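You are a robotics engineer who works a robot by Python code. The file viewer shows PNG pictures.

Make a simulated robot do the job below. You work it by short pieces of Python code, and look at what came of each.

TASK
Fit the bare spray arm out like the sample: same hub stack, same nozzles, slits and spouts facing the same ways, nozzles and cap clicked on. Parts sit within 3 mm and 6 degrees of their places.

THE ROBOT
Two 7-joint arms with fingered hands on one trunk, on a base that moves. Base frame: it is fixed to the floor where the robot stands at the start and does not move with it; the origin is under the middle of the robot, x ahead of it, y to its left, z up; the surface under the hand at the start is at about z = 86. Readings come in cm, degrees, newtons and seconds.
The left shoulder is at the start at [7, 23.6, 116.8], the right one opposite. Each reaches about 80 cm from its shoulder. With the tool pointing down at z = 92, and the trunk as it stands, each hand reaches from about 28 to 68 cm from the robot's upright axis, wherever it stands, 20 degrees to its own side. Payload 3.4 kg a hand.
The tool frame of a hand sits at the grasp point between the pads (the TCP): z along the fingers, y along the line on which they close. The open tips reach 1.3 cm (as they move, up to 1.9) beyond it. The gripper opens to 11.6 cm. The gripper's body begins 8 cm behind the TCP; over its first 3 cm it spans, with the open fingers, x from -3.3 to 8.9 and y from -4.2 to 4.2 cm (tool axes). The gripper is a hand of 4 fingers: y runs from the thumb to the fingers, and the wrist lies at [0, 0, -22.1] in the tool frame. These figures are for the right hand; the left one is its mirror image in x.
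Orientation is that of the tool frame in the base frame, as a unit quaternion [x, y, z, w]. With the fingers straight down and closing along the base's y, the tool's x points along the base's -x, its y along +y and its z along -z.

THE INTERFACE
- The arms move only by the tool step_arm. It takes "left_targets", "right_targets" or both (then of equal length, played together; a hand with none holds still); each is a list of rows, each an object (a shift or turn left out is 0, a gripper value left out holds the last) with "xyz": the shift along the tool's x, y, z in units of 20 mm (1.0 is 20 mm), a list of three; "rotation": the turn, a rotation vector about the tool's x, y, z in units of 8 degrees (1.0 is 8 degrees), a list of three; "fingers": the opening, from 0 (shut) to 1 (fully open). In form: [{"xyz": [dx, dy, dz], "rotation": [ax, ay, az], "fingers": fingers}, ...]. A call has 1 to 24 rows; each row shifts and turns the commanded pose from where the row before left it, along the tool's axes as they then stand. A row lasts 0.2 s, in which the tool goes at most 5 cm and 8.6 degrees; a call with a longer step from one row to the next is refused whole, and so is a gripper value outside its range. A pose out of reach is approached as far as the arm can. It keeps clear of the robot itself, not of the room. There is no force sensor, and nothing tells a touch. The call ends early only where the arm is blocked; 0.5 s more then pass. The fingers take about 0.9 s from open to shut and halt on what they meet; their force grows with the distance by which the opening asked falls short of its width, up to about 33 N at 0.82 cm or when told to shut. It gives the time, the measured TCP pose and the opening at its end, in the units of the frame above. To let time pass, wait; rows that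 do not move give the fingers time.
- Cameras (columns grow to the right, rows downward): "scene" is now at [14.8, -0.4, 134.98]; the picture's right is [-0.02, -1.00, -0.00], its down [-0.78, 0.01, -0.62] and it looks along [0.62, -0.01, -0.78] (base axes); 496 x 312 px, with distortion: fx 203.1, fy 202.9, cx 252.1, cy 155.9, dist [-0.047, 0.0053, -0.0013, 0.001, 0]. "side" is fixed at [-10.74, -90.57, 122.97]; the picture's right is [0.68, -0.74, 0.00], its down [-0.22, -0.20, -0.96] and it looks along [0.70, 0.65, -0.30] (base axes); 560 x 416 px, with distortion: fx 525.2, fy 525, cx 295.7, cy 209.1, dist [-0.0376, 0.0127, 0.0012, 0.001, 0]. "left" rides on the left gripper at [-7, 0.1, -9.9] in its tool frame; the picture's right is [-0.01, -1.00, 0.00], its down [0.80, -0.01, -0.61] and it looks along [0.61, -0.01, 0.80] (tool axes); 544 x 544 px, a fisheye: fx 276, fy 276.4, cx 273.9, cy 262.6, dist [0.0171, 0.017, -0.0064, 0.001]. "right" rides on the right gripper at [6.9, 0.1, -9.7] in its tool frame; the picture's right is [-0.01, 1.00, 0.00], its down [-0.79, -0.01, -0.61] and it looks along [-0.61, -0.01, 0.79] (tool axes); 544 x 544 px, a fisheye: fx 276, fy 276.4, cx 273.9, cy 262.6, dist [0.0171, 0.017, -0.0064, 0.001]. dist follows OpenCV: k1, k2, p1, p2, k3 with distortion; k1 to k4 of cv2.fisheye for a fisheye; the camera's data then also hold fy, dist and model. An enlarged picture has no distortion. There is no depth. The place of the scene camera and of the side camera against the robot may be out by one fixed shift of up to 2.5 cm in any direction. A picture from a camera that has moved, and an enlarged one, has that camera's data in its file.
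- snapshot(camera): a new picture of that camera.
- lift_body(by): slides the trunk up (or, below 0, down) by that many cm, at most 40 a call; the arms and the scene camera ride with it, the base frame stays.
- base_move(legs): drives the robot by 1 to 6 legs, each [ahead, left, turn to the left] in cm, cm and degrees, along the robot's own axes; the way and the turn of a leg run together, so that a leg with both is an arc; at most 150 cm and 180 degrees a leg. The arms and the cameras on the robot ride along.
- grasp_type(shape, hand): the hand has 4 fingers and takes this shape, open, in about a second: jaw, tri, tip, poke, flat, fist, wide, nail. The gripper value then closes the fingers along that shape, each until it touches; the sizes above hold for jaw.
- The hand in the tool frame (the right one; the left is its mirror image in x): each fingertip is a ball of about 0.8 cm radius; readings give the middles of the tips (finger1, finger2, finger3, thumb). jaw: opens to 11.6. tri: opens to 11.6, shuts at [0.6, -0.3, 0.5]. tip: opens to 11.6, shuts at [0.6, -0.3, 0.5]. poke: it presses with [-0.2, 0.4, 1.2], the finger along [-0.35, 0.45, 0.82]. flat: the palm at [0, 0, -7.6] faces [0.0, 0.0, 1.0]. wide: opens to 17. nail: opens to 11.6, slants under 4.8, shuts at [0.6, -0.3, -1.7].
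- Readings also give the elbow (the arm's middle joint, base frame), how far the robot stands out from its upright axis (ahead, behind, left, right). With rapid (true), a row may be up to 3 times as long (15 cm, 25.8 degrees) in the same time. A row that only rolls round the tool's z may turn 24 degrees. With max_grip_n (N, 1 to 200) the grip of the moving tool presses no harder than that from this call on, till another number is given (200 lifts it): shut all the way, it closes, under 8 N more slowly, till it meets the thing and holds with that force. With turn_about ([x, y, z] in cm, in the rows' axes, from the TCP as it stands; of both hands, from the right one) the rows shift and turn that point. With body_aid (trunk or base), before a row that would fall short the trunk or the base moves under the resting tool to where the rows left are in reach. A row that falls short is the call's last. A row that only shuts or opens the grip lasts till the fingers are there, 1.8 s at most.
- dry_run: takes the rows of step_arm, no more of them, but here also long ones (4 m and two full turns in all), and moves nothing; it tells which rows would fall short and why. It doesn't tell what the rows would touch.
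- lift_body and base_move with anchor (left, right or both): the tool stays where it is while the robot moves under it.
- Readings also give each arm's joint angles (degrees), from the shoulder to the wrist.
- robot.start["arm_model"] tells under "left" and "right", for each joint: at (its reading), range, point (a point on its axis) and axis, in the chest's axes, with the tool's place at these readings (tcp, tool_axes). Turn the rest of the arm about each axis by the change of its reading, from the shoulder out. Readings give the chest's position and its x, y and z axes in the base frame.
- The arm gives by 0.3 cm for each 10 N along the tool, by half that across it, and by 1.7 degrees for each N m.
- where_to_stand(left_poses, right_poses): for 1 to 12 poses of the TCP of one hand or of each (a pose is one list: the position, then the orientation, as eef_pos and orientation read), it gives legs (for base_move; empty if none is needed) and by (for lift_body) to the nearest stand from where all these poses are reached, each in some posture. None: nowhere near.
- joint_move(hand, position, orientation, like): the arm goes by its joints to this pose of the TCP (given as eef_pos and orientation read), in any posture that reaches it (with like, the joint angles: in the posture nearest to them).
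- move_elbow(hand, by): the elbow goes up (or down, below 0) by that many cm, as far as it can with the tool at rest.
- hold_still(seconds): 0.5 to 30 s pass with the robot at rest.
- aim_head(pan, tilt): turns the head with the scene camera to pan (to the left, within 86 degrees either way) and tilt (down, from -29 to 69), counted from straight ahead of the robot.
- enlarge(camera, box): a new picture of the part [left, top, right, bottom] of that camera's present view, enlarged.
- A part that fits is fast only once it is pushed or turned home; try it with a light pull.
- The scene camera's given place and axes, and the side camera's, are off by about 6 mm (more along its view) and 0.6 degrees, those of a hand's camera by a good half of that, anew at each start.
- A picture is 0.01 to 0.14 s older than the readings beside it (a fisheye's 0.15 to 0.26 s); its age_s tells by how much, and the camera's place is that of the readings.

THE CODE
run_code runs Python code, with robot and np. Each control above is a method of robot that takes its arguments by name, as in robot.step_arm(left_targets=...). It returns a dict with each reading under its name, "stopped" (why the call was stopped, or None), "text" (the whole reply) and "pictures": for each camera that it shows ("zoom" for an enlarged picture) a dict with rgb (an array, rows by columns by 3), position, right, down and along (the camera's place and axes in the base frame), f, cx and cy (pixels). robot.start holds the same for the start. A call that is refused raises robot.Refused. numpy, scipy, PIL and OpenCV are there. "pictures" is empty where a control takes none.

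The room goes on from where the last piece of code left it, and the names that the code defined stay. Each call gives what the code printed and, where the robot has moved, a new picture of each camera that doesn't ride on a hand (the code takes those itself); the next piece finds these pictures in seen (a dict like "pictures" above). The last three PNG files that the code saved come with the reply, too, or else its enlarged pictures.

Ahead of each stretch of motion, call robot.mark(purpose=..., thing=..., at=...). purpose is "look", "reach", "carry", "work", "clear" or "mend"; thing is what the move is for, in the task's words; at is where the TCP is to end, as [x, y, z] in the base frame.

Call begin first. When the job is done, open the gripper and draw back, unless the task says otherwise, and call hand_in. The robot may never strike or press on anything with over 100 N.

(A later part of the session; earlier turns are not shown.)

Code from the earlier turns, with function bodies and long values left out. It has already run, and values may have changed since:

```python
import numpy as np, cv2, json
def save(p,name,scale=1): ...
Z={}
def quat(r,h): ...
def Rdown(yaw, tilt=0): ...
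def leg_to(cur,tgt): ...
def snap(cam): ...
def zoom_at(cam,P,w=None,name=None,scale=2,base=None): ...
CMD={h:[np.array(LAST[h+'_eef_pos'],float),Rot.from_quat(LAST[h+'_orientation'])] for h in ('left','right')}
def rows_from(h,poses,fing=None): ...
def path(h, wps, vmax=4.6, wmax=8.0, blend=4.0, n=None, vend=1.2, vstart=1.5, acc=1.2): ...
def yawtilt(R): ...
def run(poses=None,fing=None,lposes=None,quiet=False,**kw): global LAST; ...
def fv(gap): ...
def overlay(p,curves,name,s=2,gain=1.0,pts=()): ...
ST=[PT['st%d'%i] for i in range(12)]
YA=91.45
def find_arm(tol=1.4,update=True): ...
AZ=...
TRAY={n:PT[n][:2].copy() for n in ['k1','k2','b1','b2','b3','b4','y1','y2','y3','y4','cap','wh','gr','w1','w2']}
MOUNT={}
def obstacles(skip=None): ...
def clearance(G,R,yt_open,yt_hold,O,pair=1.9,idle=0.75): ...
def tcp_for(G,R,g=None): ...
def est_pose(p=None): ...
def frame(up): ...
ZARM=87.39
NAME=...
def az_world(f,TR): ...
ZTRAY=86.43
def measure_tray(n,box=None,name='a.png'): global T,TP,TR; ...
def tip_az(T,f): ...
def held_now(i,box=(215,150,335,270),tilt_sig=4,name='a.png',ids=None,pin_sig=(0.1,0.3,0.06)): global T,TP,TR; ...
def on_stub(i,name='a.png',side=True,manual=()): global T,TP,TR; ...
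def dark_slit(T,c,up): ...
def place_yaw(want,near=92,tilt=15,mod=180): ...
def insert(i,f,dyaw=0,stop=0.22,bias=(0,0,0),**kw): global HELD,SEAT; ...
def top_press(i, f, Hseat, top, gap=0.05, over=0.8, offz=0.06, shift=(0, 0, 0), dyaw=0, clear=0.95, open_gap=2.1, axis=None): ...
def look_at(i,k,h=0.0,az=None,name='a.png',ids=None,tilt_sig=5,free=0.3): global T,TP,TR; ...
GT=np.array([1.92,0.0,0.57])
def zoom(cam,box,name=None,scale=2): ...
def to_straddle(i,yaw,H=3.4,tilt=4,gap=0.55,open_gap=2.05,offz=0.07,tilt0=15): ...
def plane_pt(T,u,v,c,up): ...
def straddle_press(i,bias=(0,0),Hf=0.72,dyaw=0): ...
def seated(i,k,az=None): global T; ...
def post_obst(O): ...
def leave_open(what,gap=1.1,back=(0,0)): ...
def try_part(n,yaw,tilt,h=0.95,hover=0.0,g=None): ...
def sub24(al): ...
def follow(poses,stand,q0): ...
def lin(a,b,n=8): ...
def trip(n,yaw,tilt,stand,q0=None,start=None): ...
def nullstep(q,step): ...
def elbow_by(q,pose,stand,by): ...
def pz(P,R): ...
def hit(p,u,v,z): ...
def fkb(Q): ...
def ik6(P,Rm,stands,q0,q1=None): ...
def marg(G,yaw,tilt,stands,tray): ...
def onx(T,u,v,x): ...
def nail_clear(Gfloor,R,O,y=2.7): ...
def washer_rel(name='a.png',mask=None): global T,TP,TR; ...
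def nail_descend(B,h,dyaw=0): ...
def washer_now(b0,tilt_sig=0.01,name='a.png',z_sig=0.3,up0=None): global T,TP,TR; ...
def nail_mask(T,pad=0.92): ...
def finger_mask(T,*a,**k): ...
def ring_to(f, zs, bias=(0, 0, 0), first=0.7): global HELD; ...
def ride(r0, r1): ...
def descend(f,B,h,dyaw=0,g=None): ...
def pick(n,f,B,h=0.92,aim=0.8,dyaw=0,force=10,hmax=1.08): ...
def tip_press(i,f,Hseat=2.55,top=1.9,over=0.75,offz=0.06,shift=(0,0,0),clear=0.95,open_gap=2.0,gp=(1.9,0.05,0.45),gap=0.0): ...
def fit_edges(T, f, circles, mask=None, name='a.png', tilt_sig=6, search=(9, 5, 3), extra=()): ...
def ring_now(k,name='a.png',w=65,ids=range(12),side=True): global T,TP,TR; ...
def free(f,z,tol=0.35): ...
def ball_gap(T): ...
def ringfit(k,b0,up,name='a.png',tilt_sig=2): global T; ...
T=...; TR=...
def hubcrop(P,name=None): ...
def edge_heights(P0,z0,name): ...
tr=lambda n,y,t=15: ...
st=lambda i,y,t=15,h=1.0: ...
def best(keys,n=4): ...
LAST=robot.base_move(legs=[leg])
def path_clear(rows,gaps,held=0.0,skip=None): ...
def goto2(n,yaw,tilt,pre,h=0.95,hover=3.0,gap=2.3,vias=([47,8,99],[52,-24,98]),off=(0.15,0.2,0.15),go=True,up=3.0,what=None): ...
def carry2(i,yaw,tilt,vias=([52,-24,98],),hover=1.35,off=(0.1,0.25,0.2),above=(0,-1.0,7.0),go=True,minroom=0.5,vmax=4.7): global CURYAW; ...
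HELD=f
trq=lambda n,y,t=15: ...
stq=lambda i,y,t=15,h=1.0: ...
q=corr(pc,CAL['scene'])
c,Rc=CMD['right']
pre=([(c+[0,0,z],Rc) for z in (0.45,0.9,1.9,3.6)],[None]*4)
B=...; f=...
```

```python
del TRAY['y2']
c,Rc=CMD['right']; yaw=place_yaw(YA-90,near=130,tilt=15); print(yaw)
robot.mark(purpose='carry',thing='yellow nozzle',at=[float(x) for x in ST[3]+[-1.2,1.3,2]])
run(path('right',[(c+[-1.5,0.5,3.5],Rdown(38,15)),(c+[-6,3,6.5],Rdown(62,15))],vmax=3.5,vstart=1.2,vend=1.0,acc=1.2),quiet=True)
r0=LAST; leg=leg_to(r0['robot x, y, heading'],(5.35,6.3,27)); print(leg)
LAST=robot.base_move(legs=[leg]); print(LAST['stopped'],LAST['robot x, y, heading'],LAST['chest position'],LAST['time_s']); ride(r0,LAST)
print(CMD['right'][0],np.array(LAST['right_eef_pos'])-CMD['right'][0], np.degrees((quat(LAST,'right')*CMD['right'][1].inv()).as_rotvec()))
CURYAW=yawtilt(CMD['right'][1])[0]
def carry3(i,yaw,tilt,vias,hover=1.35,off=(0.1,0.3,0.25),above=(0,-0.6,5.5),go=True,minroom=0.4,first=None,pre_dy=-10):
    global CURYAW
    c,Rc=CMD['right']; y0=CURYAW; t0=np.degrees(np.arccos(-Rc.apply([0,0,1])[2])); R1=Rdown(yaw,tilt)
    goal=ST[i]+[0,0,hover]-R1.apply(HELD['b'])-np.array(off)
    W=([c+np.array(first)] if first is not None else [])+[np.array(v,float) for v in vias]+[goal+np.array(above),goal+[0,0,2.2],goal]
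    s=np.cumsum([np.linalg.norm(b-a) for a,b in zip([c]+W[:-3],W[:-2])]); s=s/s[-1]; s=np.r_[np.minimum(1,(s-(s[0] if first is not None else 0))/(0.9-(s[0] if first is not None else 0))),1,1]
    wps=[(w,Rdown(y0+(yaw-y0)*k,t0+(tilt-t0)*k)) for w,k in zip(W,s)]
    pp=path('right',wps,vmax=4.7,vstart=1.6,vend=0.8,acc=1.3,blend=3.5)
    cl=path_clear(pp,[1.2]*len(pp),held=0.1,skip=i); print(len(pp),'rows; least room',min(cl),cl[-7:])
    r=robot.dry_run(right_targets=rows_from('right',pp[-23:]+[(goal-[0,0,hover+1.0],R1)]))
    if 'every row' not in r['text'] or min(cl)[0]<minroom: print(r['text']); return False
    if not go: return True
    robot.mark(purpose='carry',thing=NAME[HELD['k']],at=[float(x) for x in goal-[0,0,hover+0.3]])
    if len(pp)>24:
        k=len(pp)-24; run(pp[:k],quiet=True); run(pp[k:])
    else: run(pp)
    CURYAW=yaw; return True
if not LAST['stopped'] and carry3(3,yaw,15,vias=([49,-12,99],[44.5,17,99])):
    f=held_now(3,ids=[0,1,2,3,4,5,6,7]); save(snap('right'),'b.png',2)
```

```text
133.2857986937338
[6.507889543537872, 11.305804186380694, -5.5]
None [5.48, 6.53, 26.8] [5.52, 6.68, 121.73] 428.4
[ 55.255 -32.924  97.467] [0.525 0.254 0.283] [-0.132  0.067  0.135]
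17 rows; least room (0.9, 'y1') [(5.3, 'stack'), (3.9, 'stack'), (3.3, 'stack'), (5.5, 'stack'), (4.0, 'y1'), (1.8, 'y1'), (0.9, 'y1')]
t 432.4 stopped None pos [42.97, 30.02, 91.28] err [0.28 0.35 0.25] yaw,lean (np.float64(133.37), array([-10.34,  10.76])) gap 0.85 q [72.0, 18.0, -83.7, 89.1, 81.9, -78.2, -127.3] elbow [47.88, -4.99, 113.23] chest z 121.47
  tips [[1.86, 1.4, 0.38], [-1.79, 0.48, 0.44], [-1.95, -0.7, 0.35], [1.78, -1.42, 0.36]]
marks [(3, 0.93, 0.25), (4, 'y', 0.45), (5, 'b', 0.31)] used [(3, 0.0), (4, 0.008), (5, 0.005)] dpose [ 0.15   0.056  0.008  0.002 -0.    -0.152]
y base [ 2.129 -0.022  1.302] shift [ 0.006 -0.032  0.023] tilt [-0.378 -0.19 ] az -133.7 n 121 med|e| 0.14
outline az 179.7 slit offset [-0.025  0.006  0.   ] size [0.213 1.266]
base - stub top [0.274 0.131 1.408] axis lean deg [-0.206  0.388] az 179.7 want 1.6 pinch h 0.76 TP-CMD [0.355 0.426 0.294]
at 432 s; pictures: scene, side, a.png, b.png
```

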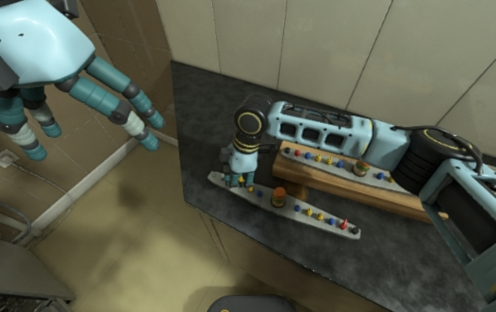

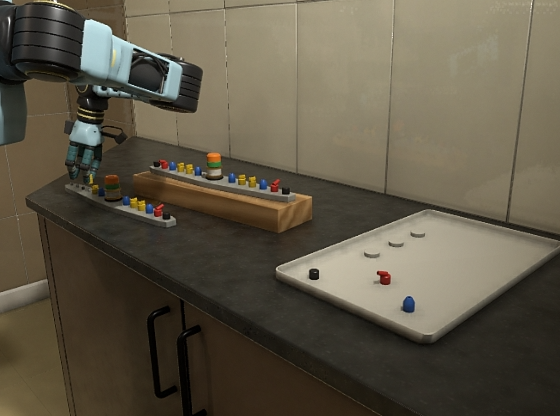

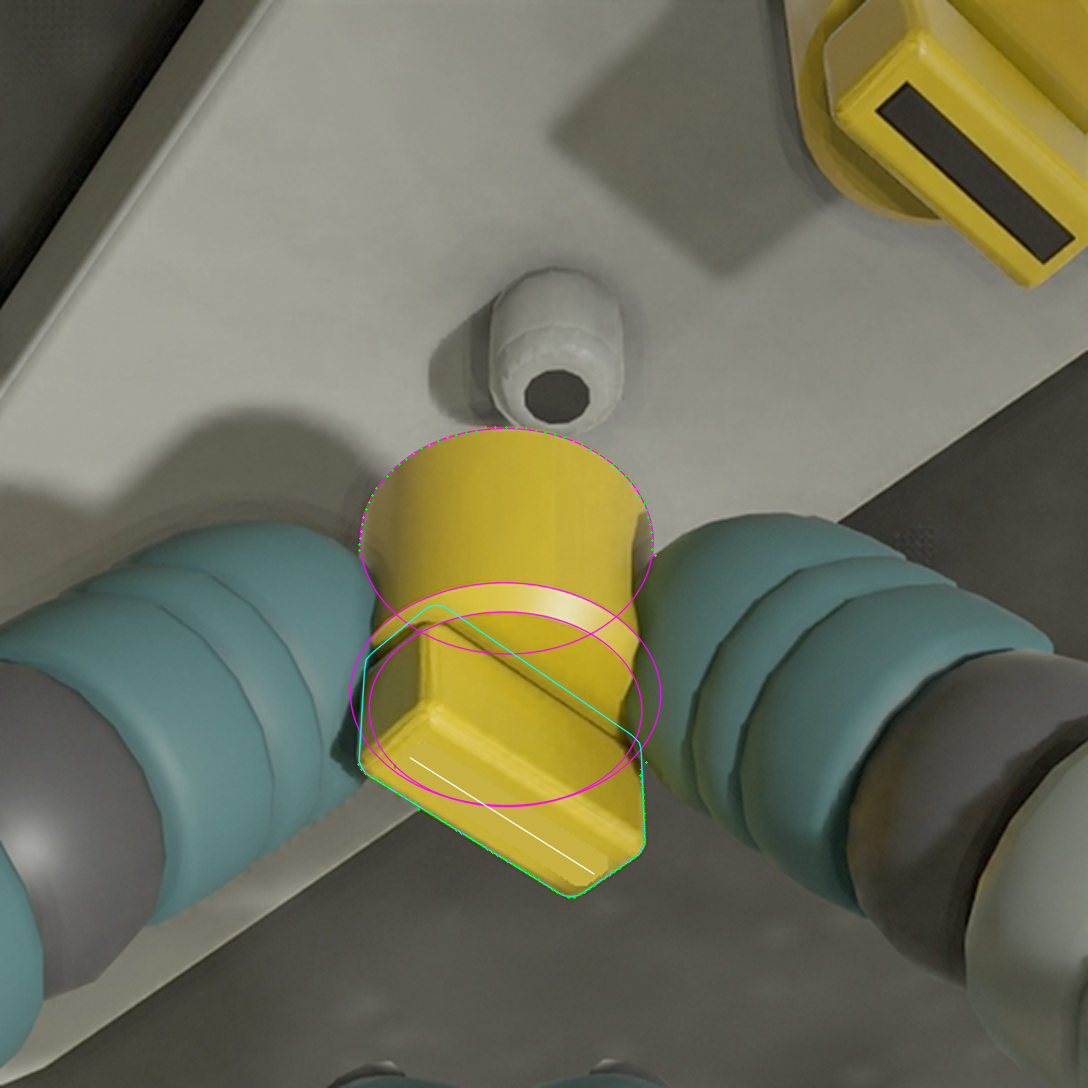

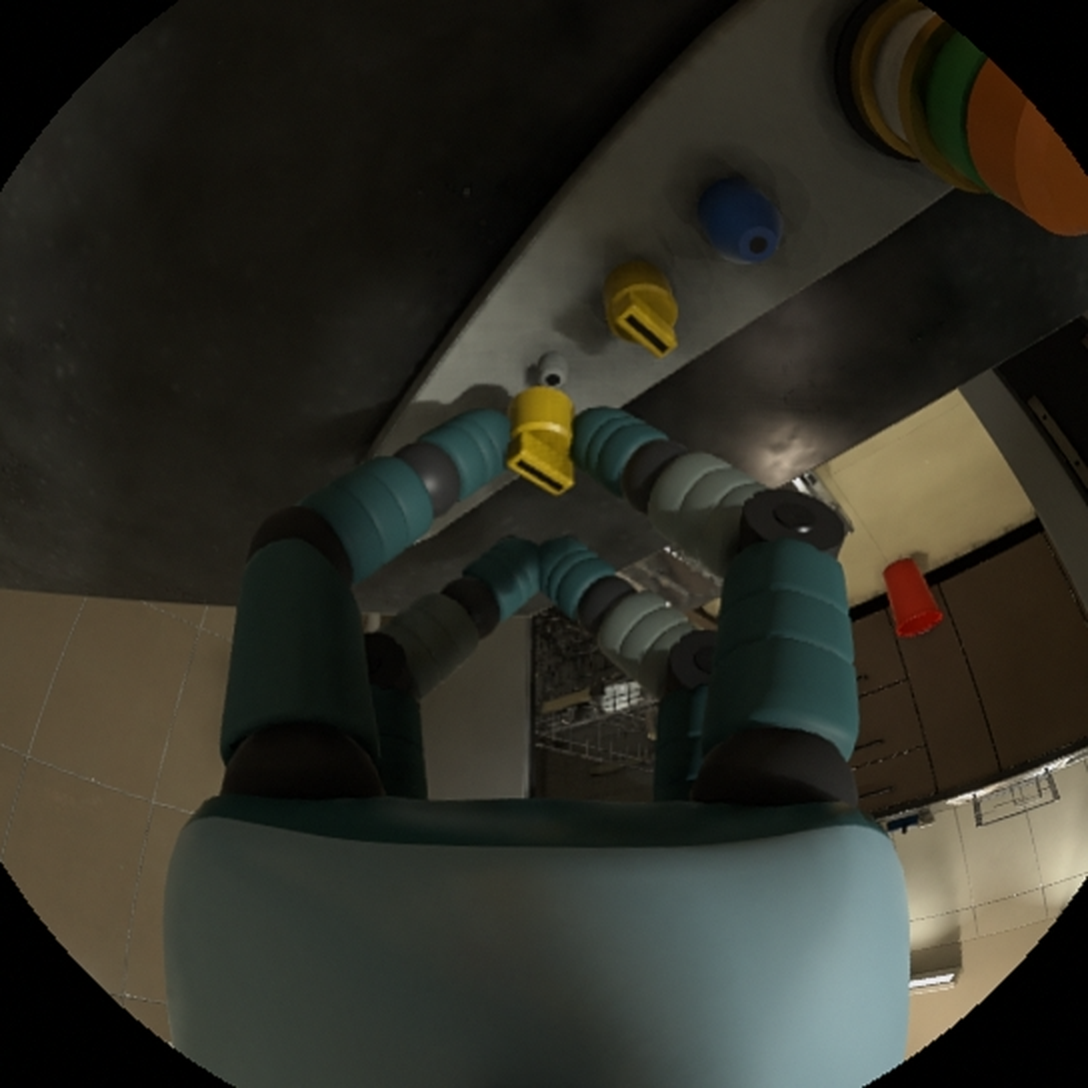

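```python
insert(3,f,dyaw=2.1,bias=(0.0,0.06,0))
f=on_stub(3)
```

```text
t 434.2 stopped None pos [42.5, 29.72, 89.76] err [0.12 0.17 0.63] yaw,lean (np.float64(135.33), array([-10.3,  10.5])) gap 0.88 q [70.4, 17.8, -84.8, 88.7, 80.5, -76.9, -129.4] elbow [47.51, -4.94, 112.45] chest z 121.48
  tips [[1.88, 1.28, 0.34], [-1.94, 0.42, 0.54], [-1.95, -0.7, 0.35], [1.85, -1.32, 0.44]]
y base [ 2.082 -0.051  1.129] shift [ 0.047 -0.002  0.117] tilt [0.31  1.848] az -133.4 n 114 med|e| 0.16
base - seat [ 0.047 -0.021  0.546] lean [ 0.443 -1.231] az -179.9  want 1.6 pinch h 0.58 TP-CMD [0.37  0.324 0.433]
at 434 s; pictures: scene, side, a.png, b.png
```

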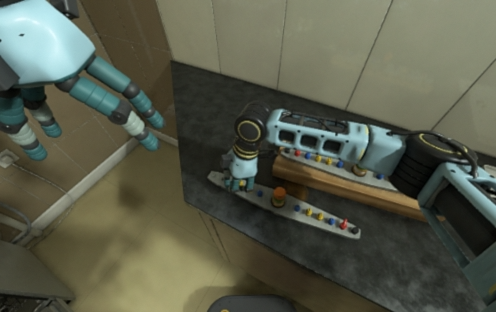

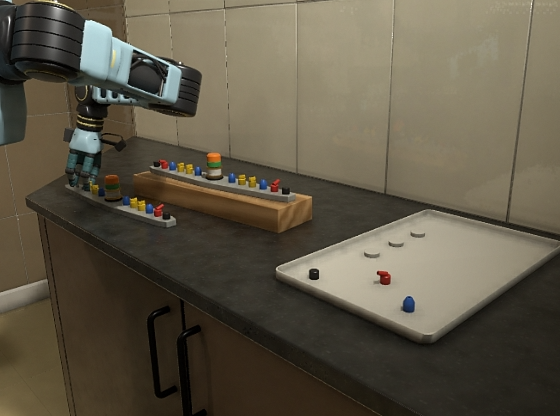

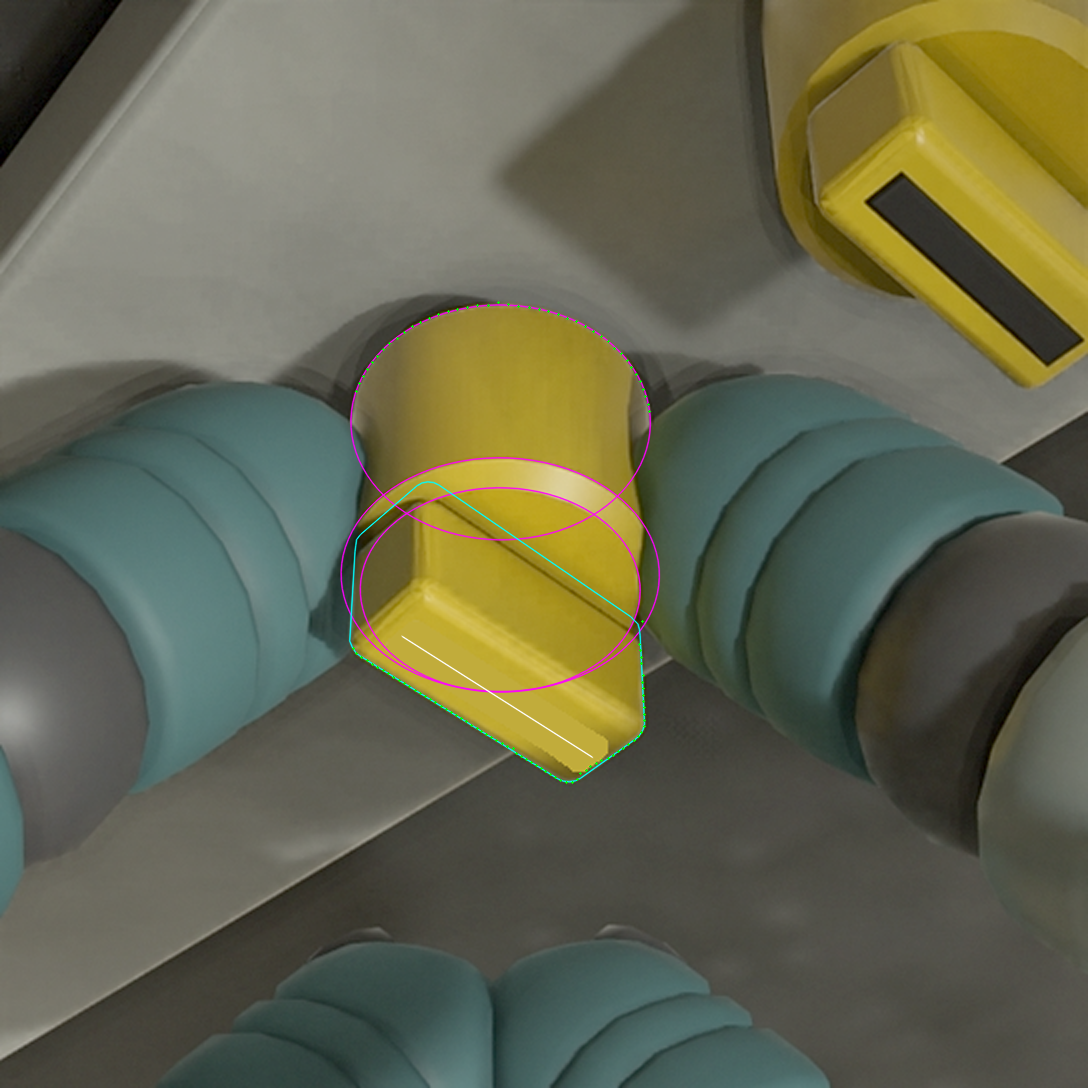

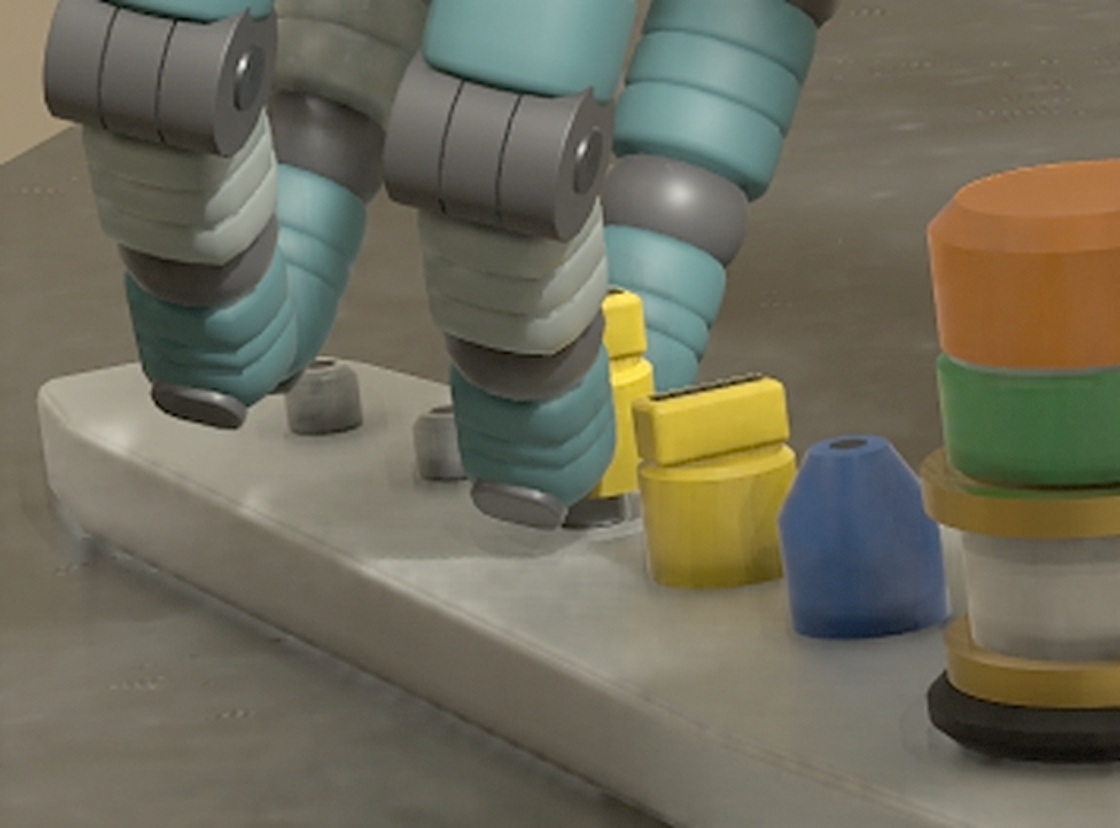

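```python
HELD=f
for yw in (181.5,179,177,175.5):
    if to_straddle(3,yw,offz=0.28,tilt0=15,gap=0.6): CURYAW=yw; break
else: yw=None
print(yw)
if yw:
    g=look_at(3,'y',h=0.47,ids=[0,1,2,4,5,6])
    Z['d8']=zoom_at('side',ST[3]+[0,0,1],50); overlay(Z['d8'],[],'b.png',gain=1.6)
```

```text
t 438.3 stopped None pos [42.0, 28.36, 91.37] err [0.26 0.02 0.28] yaw,lean (np.float64(-178.52), array([-3.78, -0.39])) gap 0.56 q [77.1, 12.0, -89.5, 87.8, 81.1, -86.8, -168.7] elbow [47.2, -1.66, 115.52] chest z 121.59
  tips [[1.93, 0.95, 0.51], [-2.0, 1.06, 0.49], [-1.96, -1.14, 0.55], [1.82, -1.18, 0.49]]
181.5
y base [ 2.069 -0.143  3.36 ] shift [-0.049  0.06  -0.025] tilt [1.646 0.403] az 0.7 n 126 med|e| 0.16
base - seat [-0.01  -0.001  0.411] lean [ 0.452 -1.633] az 2.4 slit az 2.5 want 1.6 | GP-axis [ 0.017 -0.107  3.327] TP-CMD [0.385 0.212 0.2  ]
at 438 s; pictures: scene, side, a.png, b.png
```

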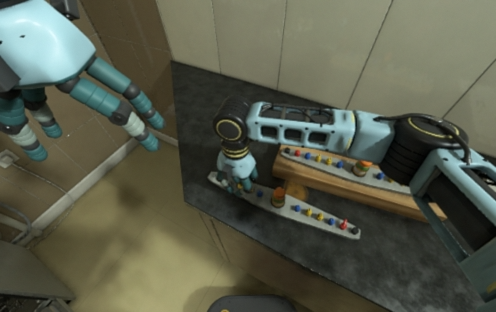

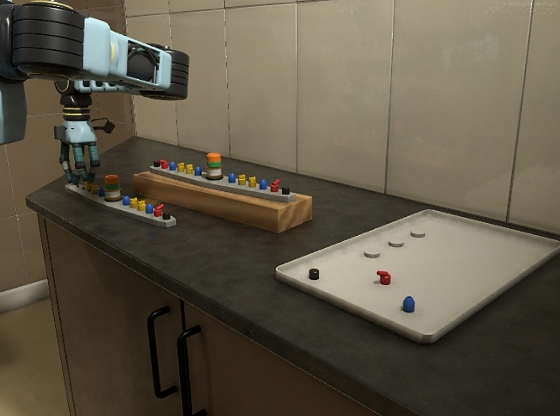

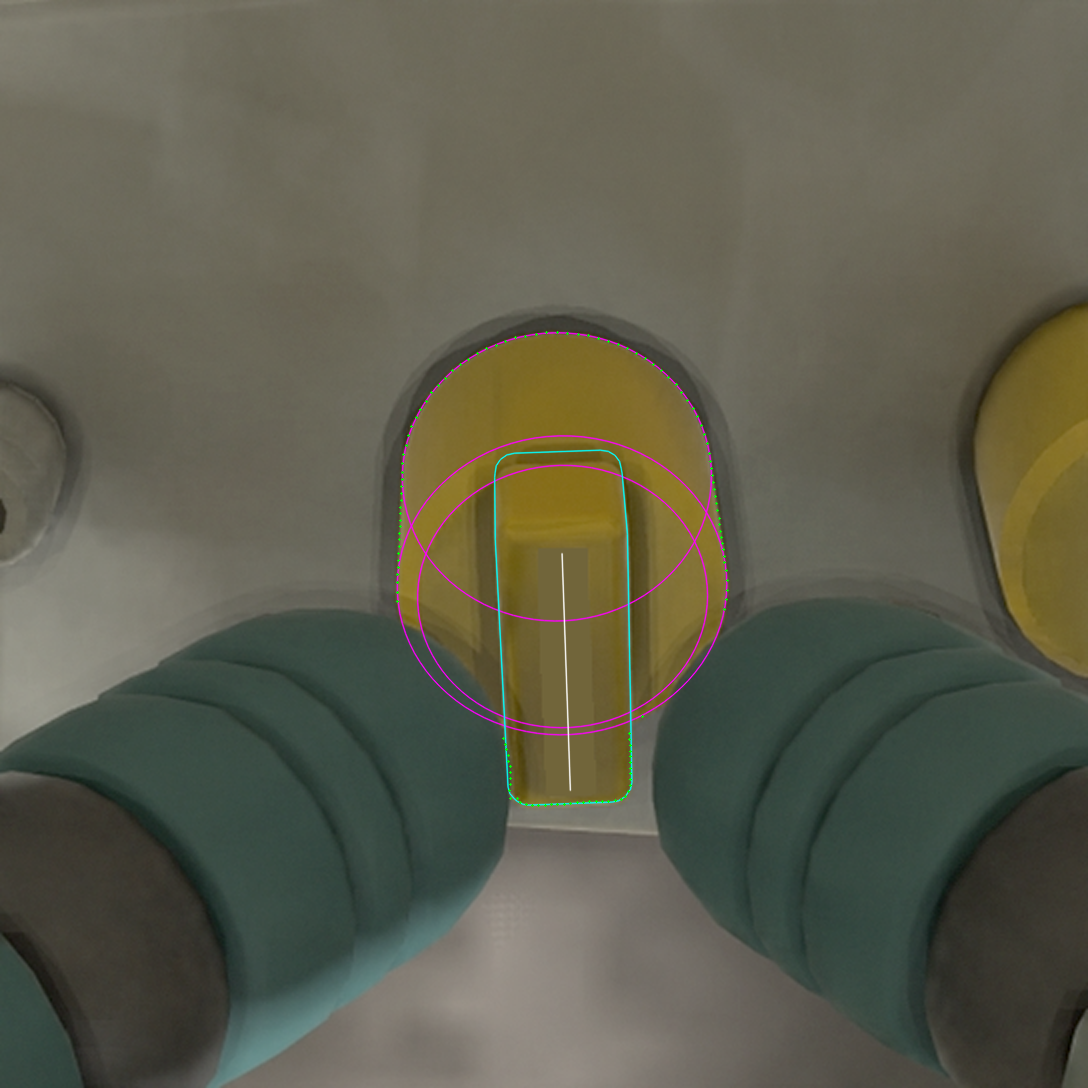

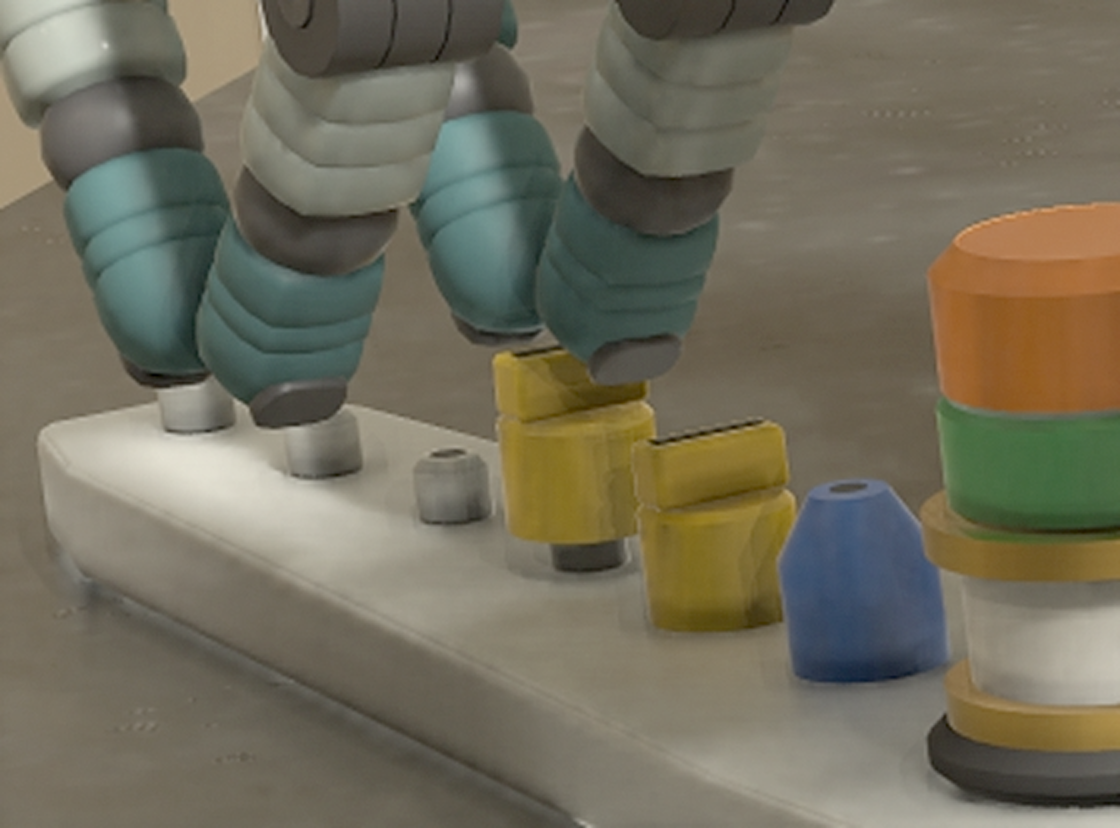

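```python
straddle_press(3,Hf=0.85,bias=(0,0.0))
g=seated(3,'y')
```

```text
t 440.2 stopped None pos [42.06, 28.64, 89.46] err [0.34 0.19 0.85] yaw,lean (np.float64(-178.51), array([-3.32, -0.16])) gap 0.75 q [75.4, 11.1, -90.8, 86.0, 79.1, -84.9, -169.4] elbow [46.97, -1.38, 114.42] chest z 121.58
  tips [[1.89, 1.33, 0.54], [-2.0, 1.06, 0.49], [-1.96, -1.14, 0.55], [1.88, -1.33, 0.57]]
[-0.036  0.037  1.429] TP-CMD [0.344 0.246 0.763]
y base [2.041 0.02  1.884] shift [-0.005 -0.003  0.014] tilt [-0.27  -0.924] az 1.1 n 109 med|e| 0.49
base - seat [ 0.023 -0.    -0.01 ] lean [-0.932  0.243] az 2.8 want 1.6
at 440 s; pictures: scene, side, b.png, a.png
```

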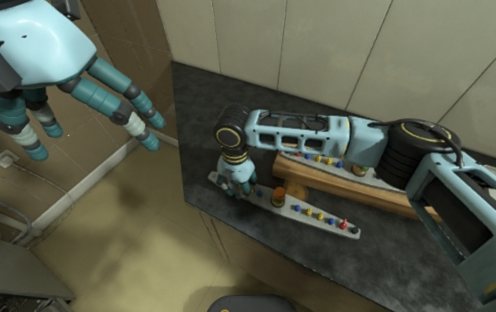

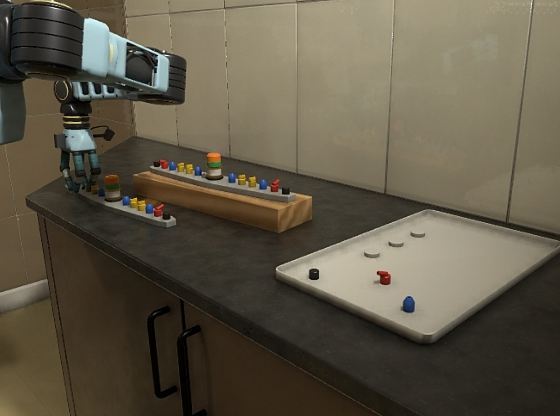

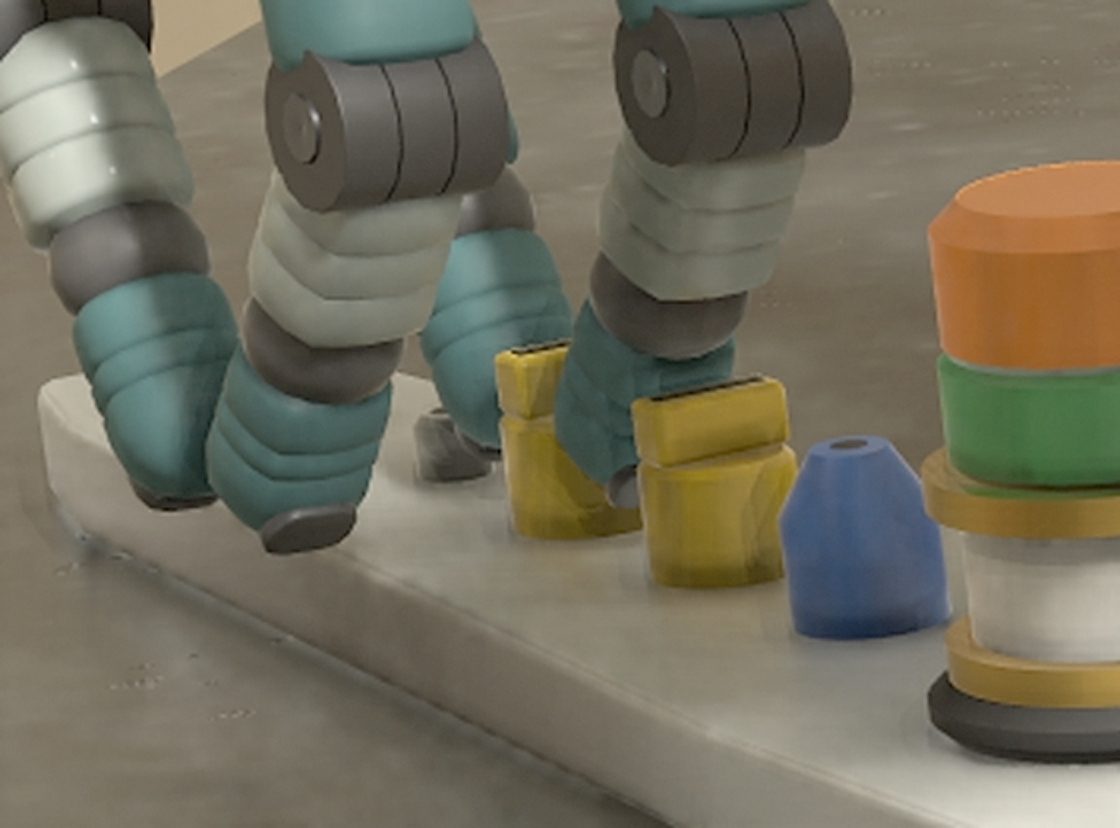

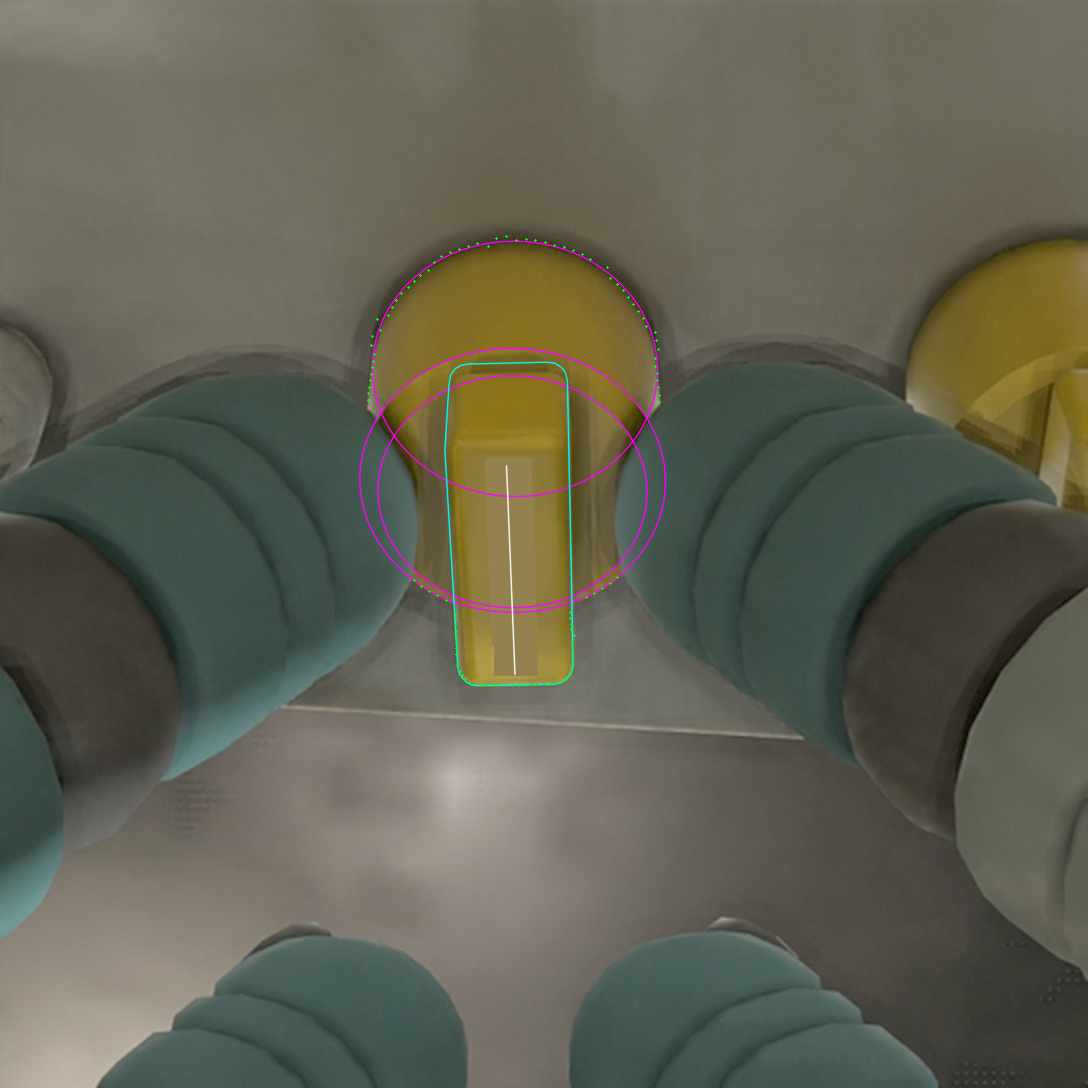

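```python
MOUNT[3]='y2'
print('red',[(H,clearance([*ST[1][:2],ZARM+H],Rdown(1.5,15),1.8,1.4,obstacles(1))) for H in (1.1,1.35)])
MOUNT[1]='r1'; O=obstacles(2)
for tilt in (6,15): print('st2',tilt,[(y,clearance([*ST[2][:2],ZARM+1.35],Rdown(y,tilt),1.8,1.4,O)) for y in (38,42,46,50,55,60,70,90)])
O=obstacles(0); print('st0',[(y,clearance([*ST[0][:2],ZARM+1.35],Rdown(y,8),1.8,1.4,O)) for y in (30,45,60,90)])
del MOUNT[1]
c,Rc=CMD['right']; pre=([(c+[0,0,z],Rc) for z in (0.4,0.8,1.5,2.7,4.3)],[None,None,fv(1.1),None,None])
print(goto2('r1',-23,15,pre,vias=([45,12,99.3],[50,-22,98]),go=False))
```

```text
red [(1.1, (-0.02, 'st0')), (1.35, (0.16, 'st0'))]
st2 6 [(38, (-0.02, 'r1')), (42, (0.13, 'r1')), (46, (0.27, 'r1')), (50, (0.13, 'r1')), (55, (-0.01, 'r1')), (60, (-0.1, 'r1')), (70, (-0.22, 'r1')), (90, (-0.34, 'r1'))]
st2 15 [(38, (0.1, 'y2')), (42, (0.26, 'y2')), (46, (0.44, 'y2')), (50, (0.48, 'r1')), (55, (0.33, 'r1')), (60, (0.21, 'r1')), (70, (0.04, 'r1')), (90, (-0.36, 'r1'))]
st0 [(30, (0.05, 'r1')), (45, (0.51, 'r1')), (60, (0.97, 'r1')), (90, (1.68, 'r1'))]
34 rows; least room (2.8, 'stack') [(4.4, 'y1'), (4.5, 'stack'), (2.8, 'stack'), (3.3, 'stack'), (4.0, 'stack'), (4.8, 'stack')]
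True
at 440 s; pictures: scene, side
```

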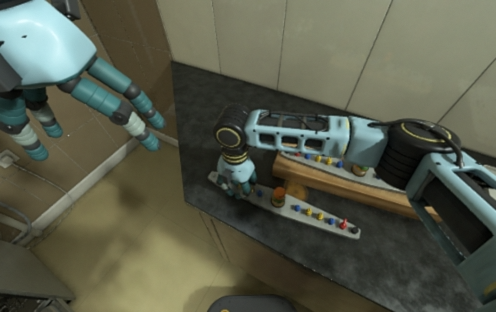

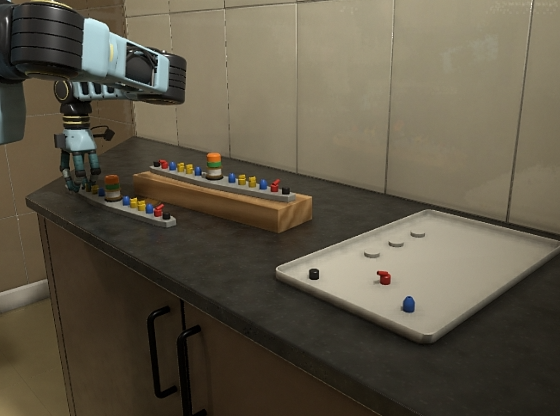

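```python
def goto2(n,yaw,tilt,pre,h=0.95,hover=3.0,gap=2.3,vias=([47,8,99],[52,-24,98]),off=(0.25,0.25,0.25),go=True,up=3.0,what=None):
    global CURYAW
    c,Rc=CMD['right']; p0,R0=pre[0][-1]; y0=CURYAW; t0=np.degrees(np.arccos(-Rc.apply([0,0,1])[2]))
    R1=Rdown(yaw,tilt); goal=tcp_for([*TRAY[n],ZTRAY+h+hover],R1)-np.array(off)
    W=[p0+[0,-0.5,up]]+[np.array(v,float) for v in vias]+[goal+[0,2.5,2.6],goal]; s=np.cumsum([np.linalg.norm(b-a) for a,b in zip([p0]+W[:-2],W[:-1])]); s=np.r_[s/s[-1],1]
    wps=[(w,Rdown(y0+(yaw-y0)*k,t0+(tilt-t0)*k)) for w,k in zip(W,s)]
    keep=CMD['right']; CMD['right']=[p0,R0]; pp=path('right',wps,vmax=4.7,wmax=8.3,vstart=1.8,vend=0.8,acc=1.3,blend=4); CMD['right']=keep
    rows=pre[0]+pp; F=pre[1]+[None]*4+[fv(gap)]+[None]*(len(pp)-5)
    cl=path_clear(pp,[gap]*len(pp),skip=n); print(len(rows),'rows; least room',min(cl),cl[:6])
    r=robot.dry_run(right_targets=rows_from('right',rows[len(pre[0])-1:][-23:]+[(goal-[0,0,hover],R1)]))
    if 'every row' not in r['text'] or min(cl)[0]<0.8: print(r['text']); return False
    if not go: return True
    k=max(len(pre[0]),len(rows)-24) if len(rows)>24 else 0
    if k: run(rows[:k],F[:k],quiet=True)
    robot.mark(purpose='reach',thing=what or NAME[n[0]],at=[float(x) for x in goal-[0,0,hover]]); run(rows[k:],F[k:]); CURYAW=yaw
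    return True
robot.mark(purpose='clear',thing='yellow nozzle',at=[float(x) for x in c+[0,0,4.3]])
if goto2('r1',-22.5,8,pre,vias=([45,12,99.3],[50,-22,98])):
    f,B=measure_tray('r1'); d,l=tip_az(T,f); print('tip az',az_world({'dir':d},TR),l); save(snap('right'),'b.png',2); find_arm(update=False)
```

```text
32 rows; least room (2.8, 'stack') [(4.3, 'y1'), (4.3, 'stack'), (2.8, 'stack'), (3.4, 'stack'), (4.3, 'stack'), (4.9, 'stack')]
t 448.4 stopped None pos [53.07, -51.93, 91.16] err [0.51 0.21 0.2 ] yaw,lean (np.float64(-22.41), array([ 7.09, -3.04])) gap 2.18 q [78.9, 119.8, -102.3, 76.4, 100.5, -62.3, -86.3] elbow [23.64, -38.71, 123.16] chest z 121.49
  tips [[1.87, 1.93, 0.55], [-1.88, 1.93, 0.45], [-1.86, -1.9, 0.54], [1.92, -1.9, 0.53]]
r base [2.806 0.225 4.378] shift [ 0.13  -0.217  0.006] tilt [ 0. -0.] az -1.8 n 98 med|e| 0.13
r1 at [ 51.09  -50.938  86.436] az 155.8 TP-CMD [0.465 0.159 0.193]
tip az 159.44123340309446 1.4148858423636612
arm [44.536 17.342  2.414] from stubs [0, 1, 2] median res 0.064
at 448 s; pictures: scene, side, a.png, b.png
```

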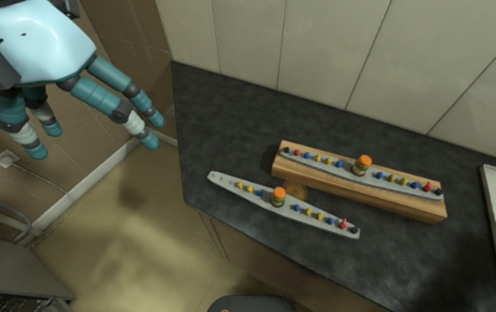

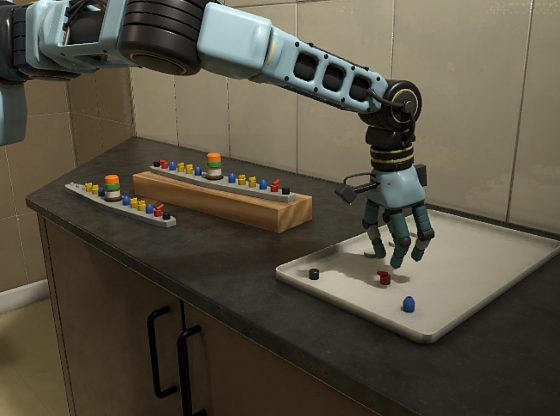

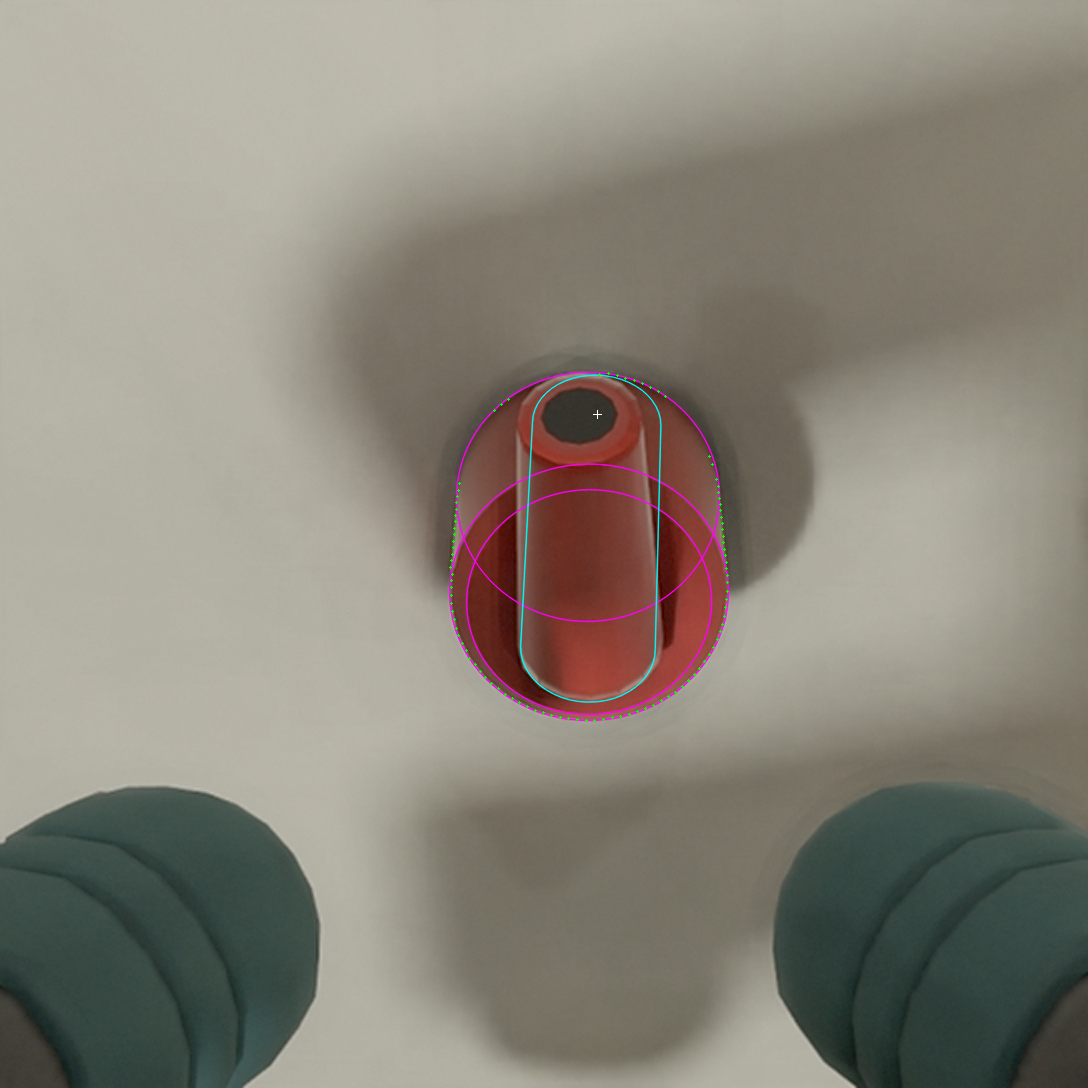

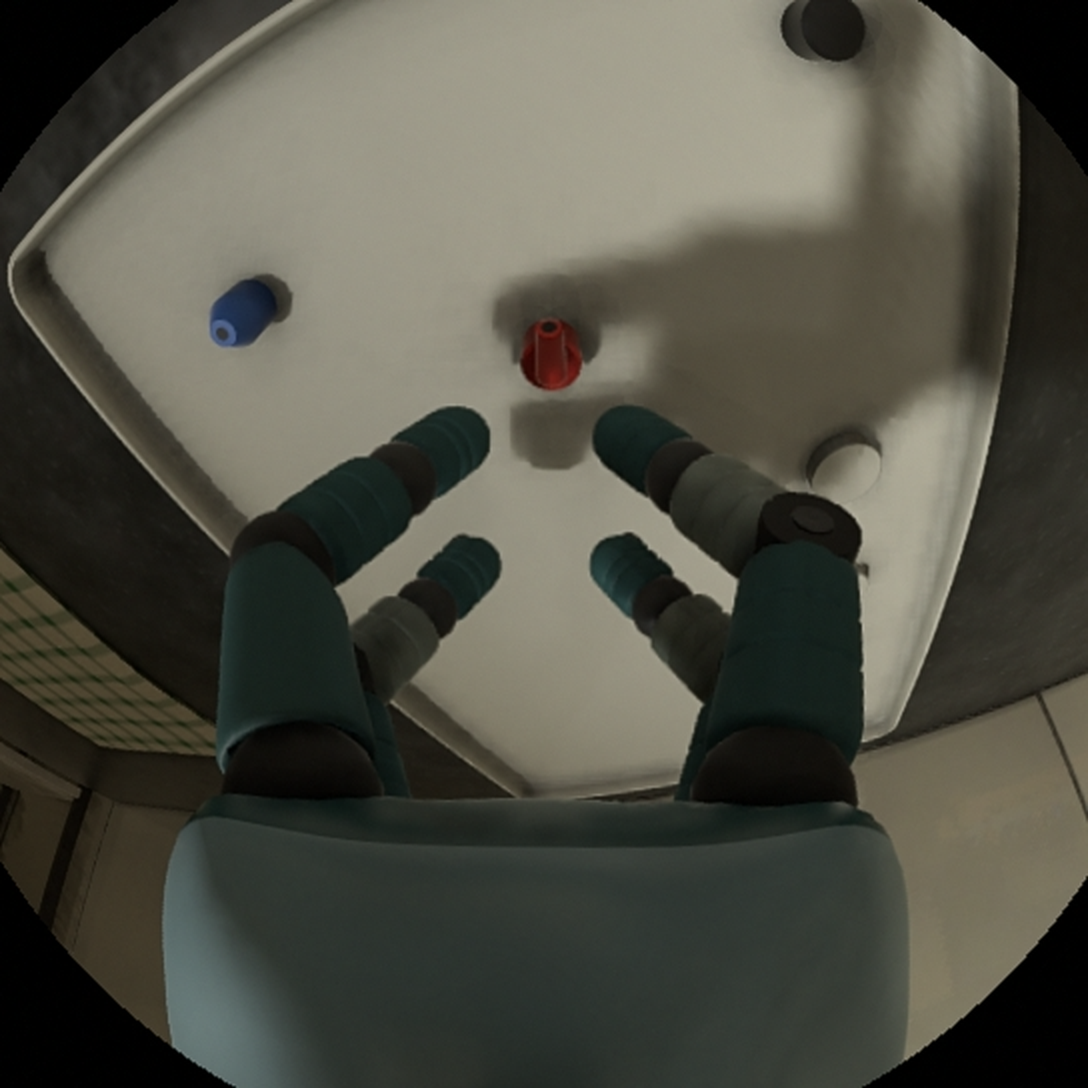

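```python
AZ['r1']=159.4
ok=pick('r1',f,B,h=0.9,aim=0.78); print(ok)
TP,TR=est_pose(); d,l=tip_az(T,HELD); print('tip az',az_world({'dir':d},TR),l,'outline az',az_world(HELD,TR),'lean',np.degrees(TR.apply(HELD['up'])[:2]),frame(HELD['up']).T@(GT-HELD['b']))
```

```text
t 449.8 stopped None pos [52.79, -51.68, 88.14] err [0.48 0.11 0.29] yaw,lean (np.float64(-22.41), array([ 7.09, -3.04])) gap 2.18 q [80.1, 117.9, -108.4, 75.4, 101.7, -57.3, -86.4] elbow [24.22, -38.56, 122.28] chest z 121.49
  tips [[1.87, 1.93, 0.55], [-1.88, 1.93, 0.45], [-1.86, -1.9, 0.54], [1.92, -1.9, 0.53]]
r base [ 2.031 -0.102  1.512] shift [-0.017  0.103 -0.048] tilt [-0.  0.] az 15.8 n 111 med|e| 0.25
pinch rel. base [ 0.017 -0.103  0.948] az 173.3
t 451.4 stopped None pos [52.76, -51.69, 88.14] err [0.45 0.1  0.29] yaw,lean (np.float64(-22.41), array([ 7.09, -3.04])) gap 0.8 q [80.1, 118.0, -108.4, 75.4, 101.7, -57.3, -86.4] elbow [24.22, -38.56, 122.28] chest z 121.49
  tips [[1.91, 1.27, 0.55], [-2.0, 0.43, 0.37], [-1.89, -0.69, 0.41], [1.92, -1.44, 0.37]]
r base [ 1.863 -0.056  1.391] shift [-0.151 -0.046  0.143] tilt [0.981 0.014] az 10.6 n 72 med|e| 0.25
held: pinch rel. base [ 0.168 -0.043  0.807]
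r base [ 1.871 -0.039  1.388] shift [ 0.009 -0.017  0.002] tilt [-1.751  0.104] az 12.1 n 65 med|e| 0.18
tip distance 2.62 moved 0.02
True
tip az 139.0846294752401 0.7726029713163909 outline az 169.52698140482818 lean [-0.385 -0.635] [ 0.157 -0.051  0.803]
at 453 s; pictures: scene, side, b.png, a.png, c.png
```

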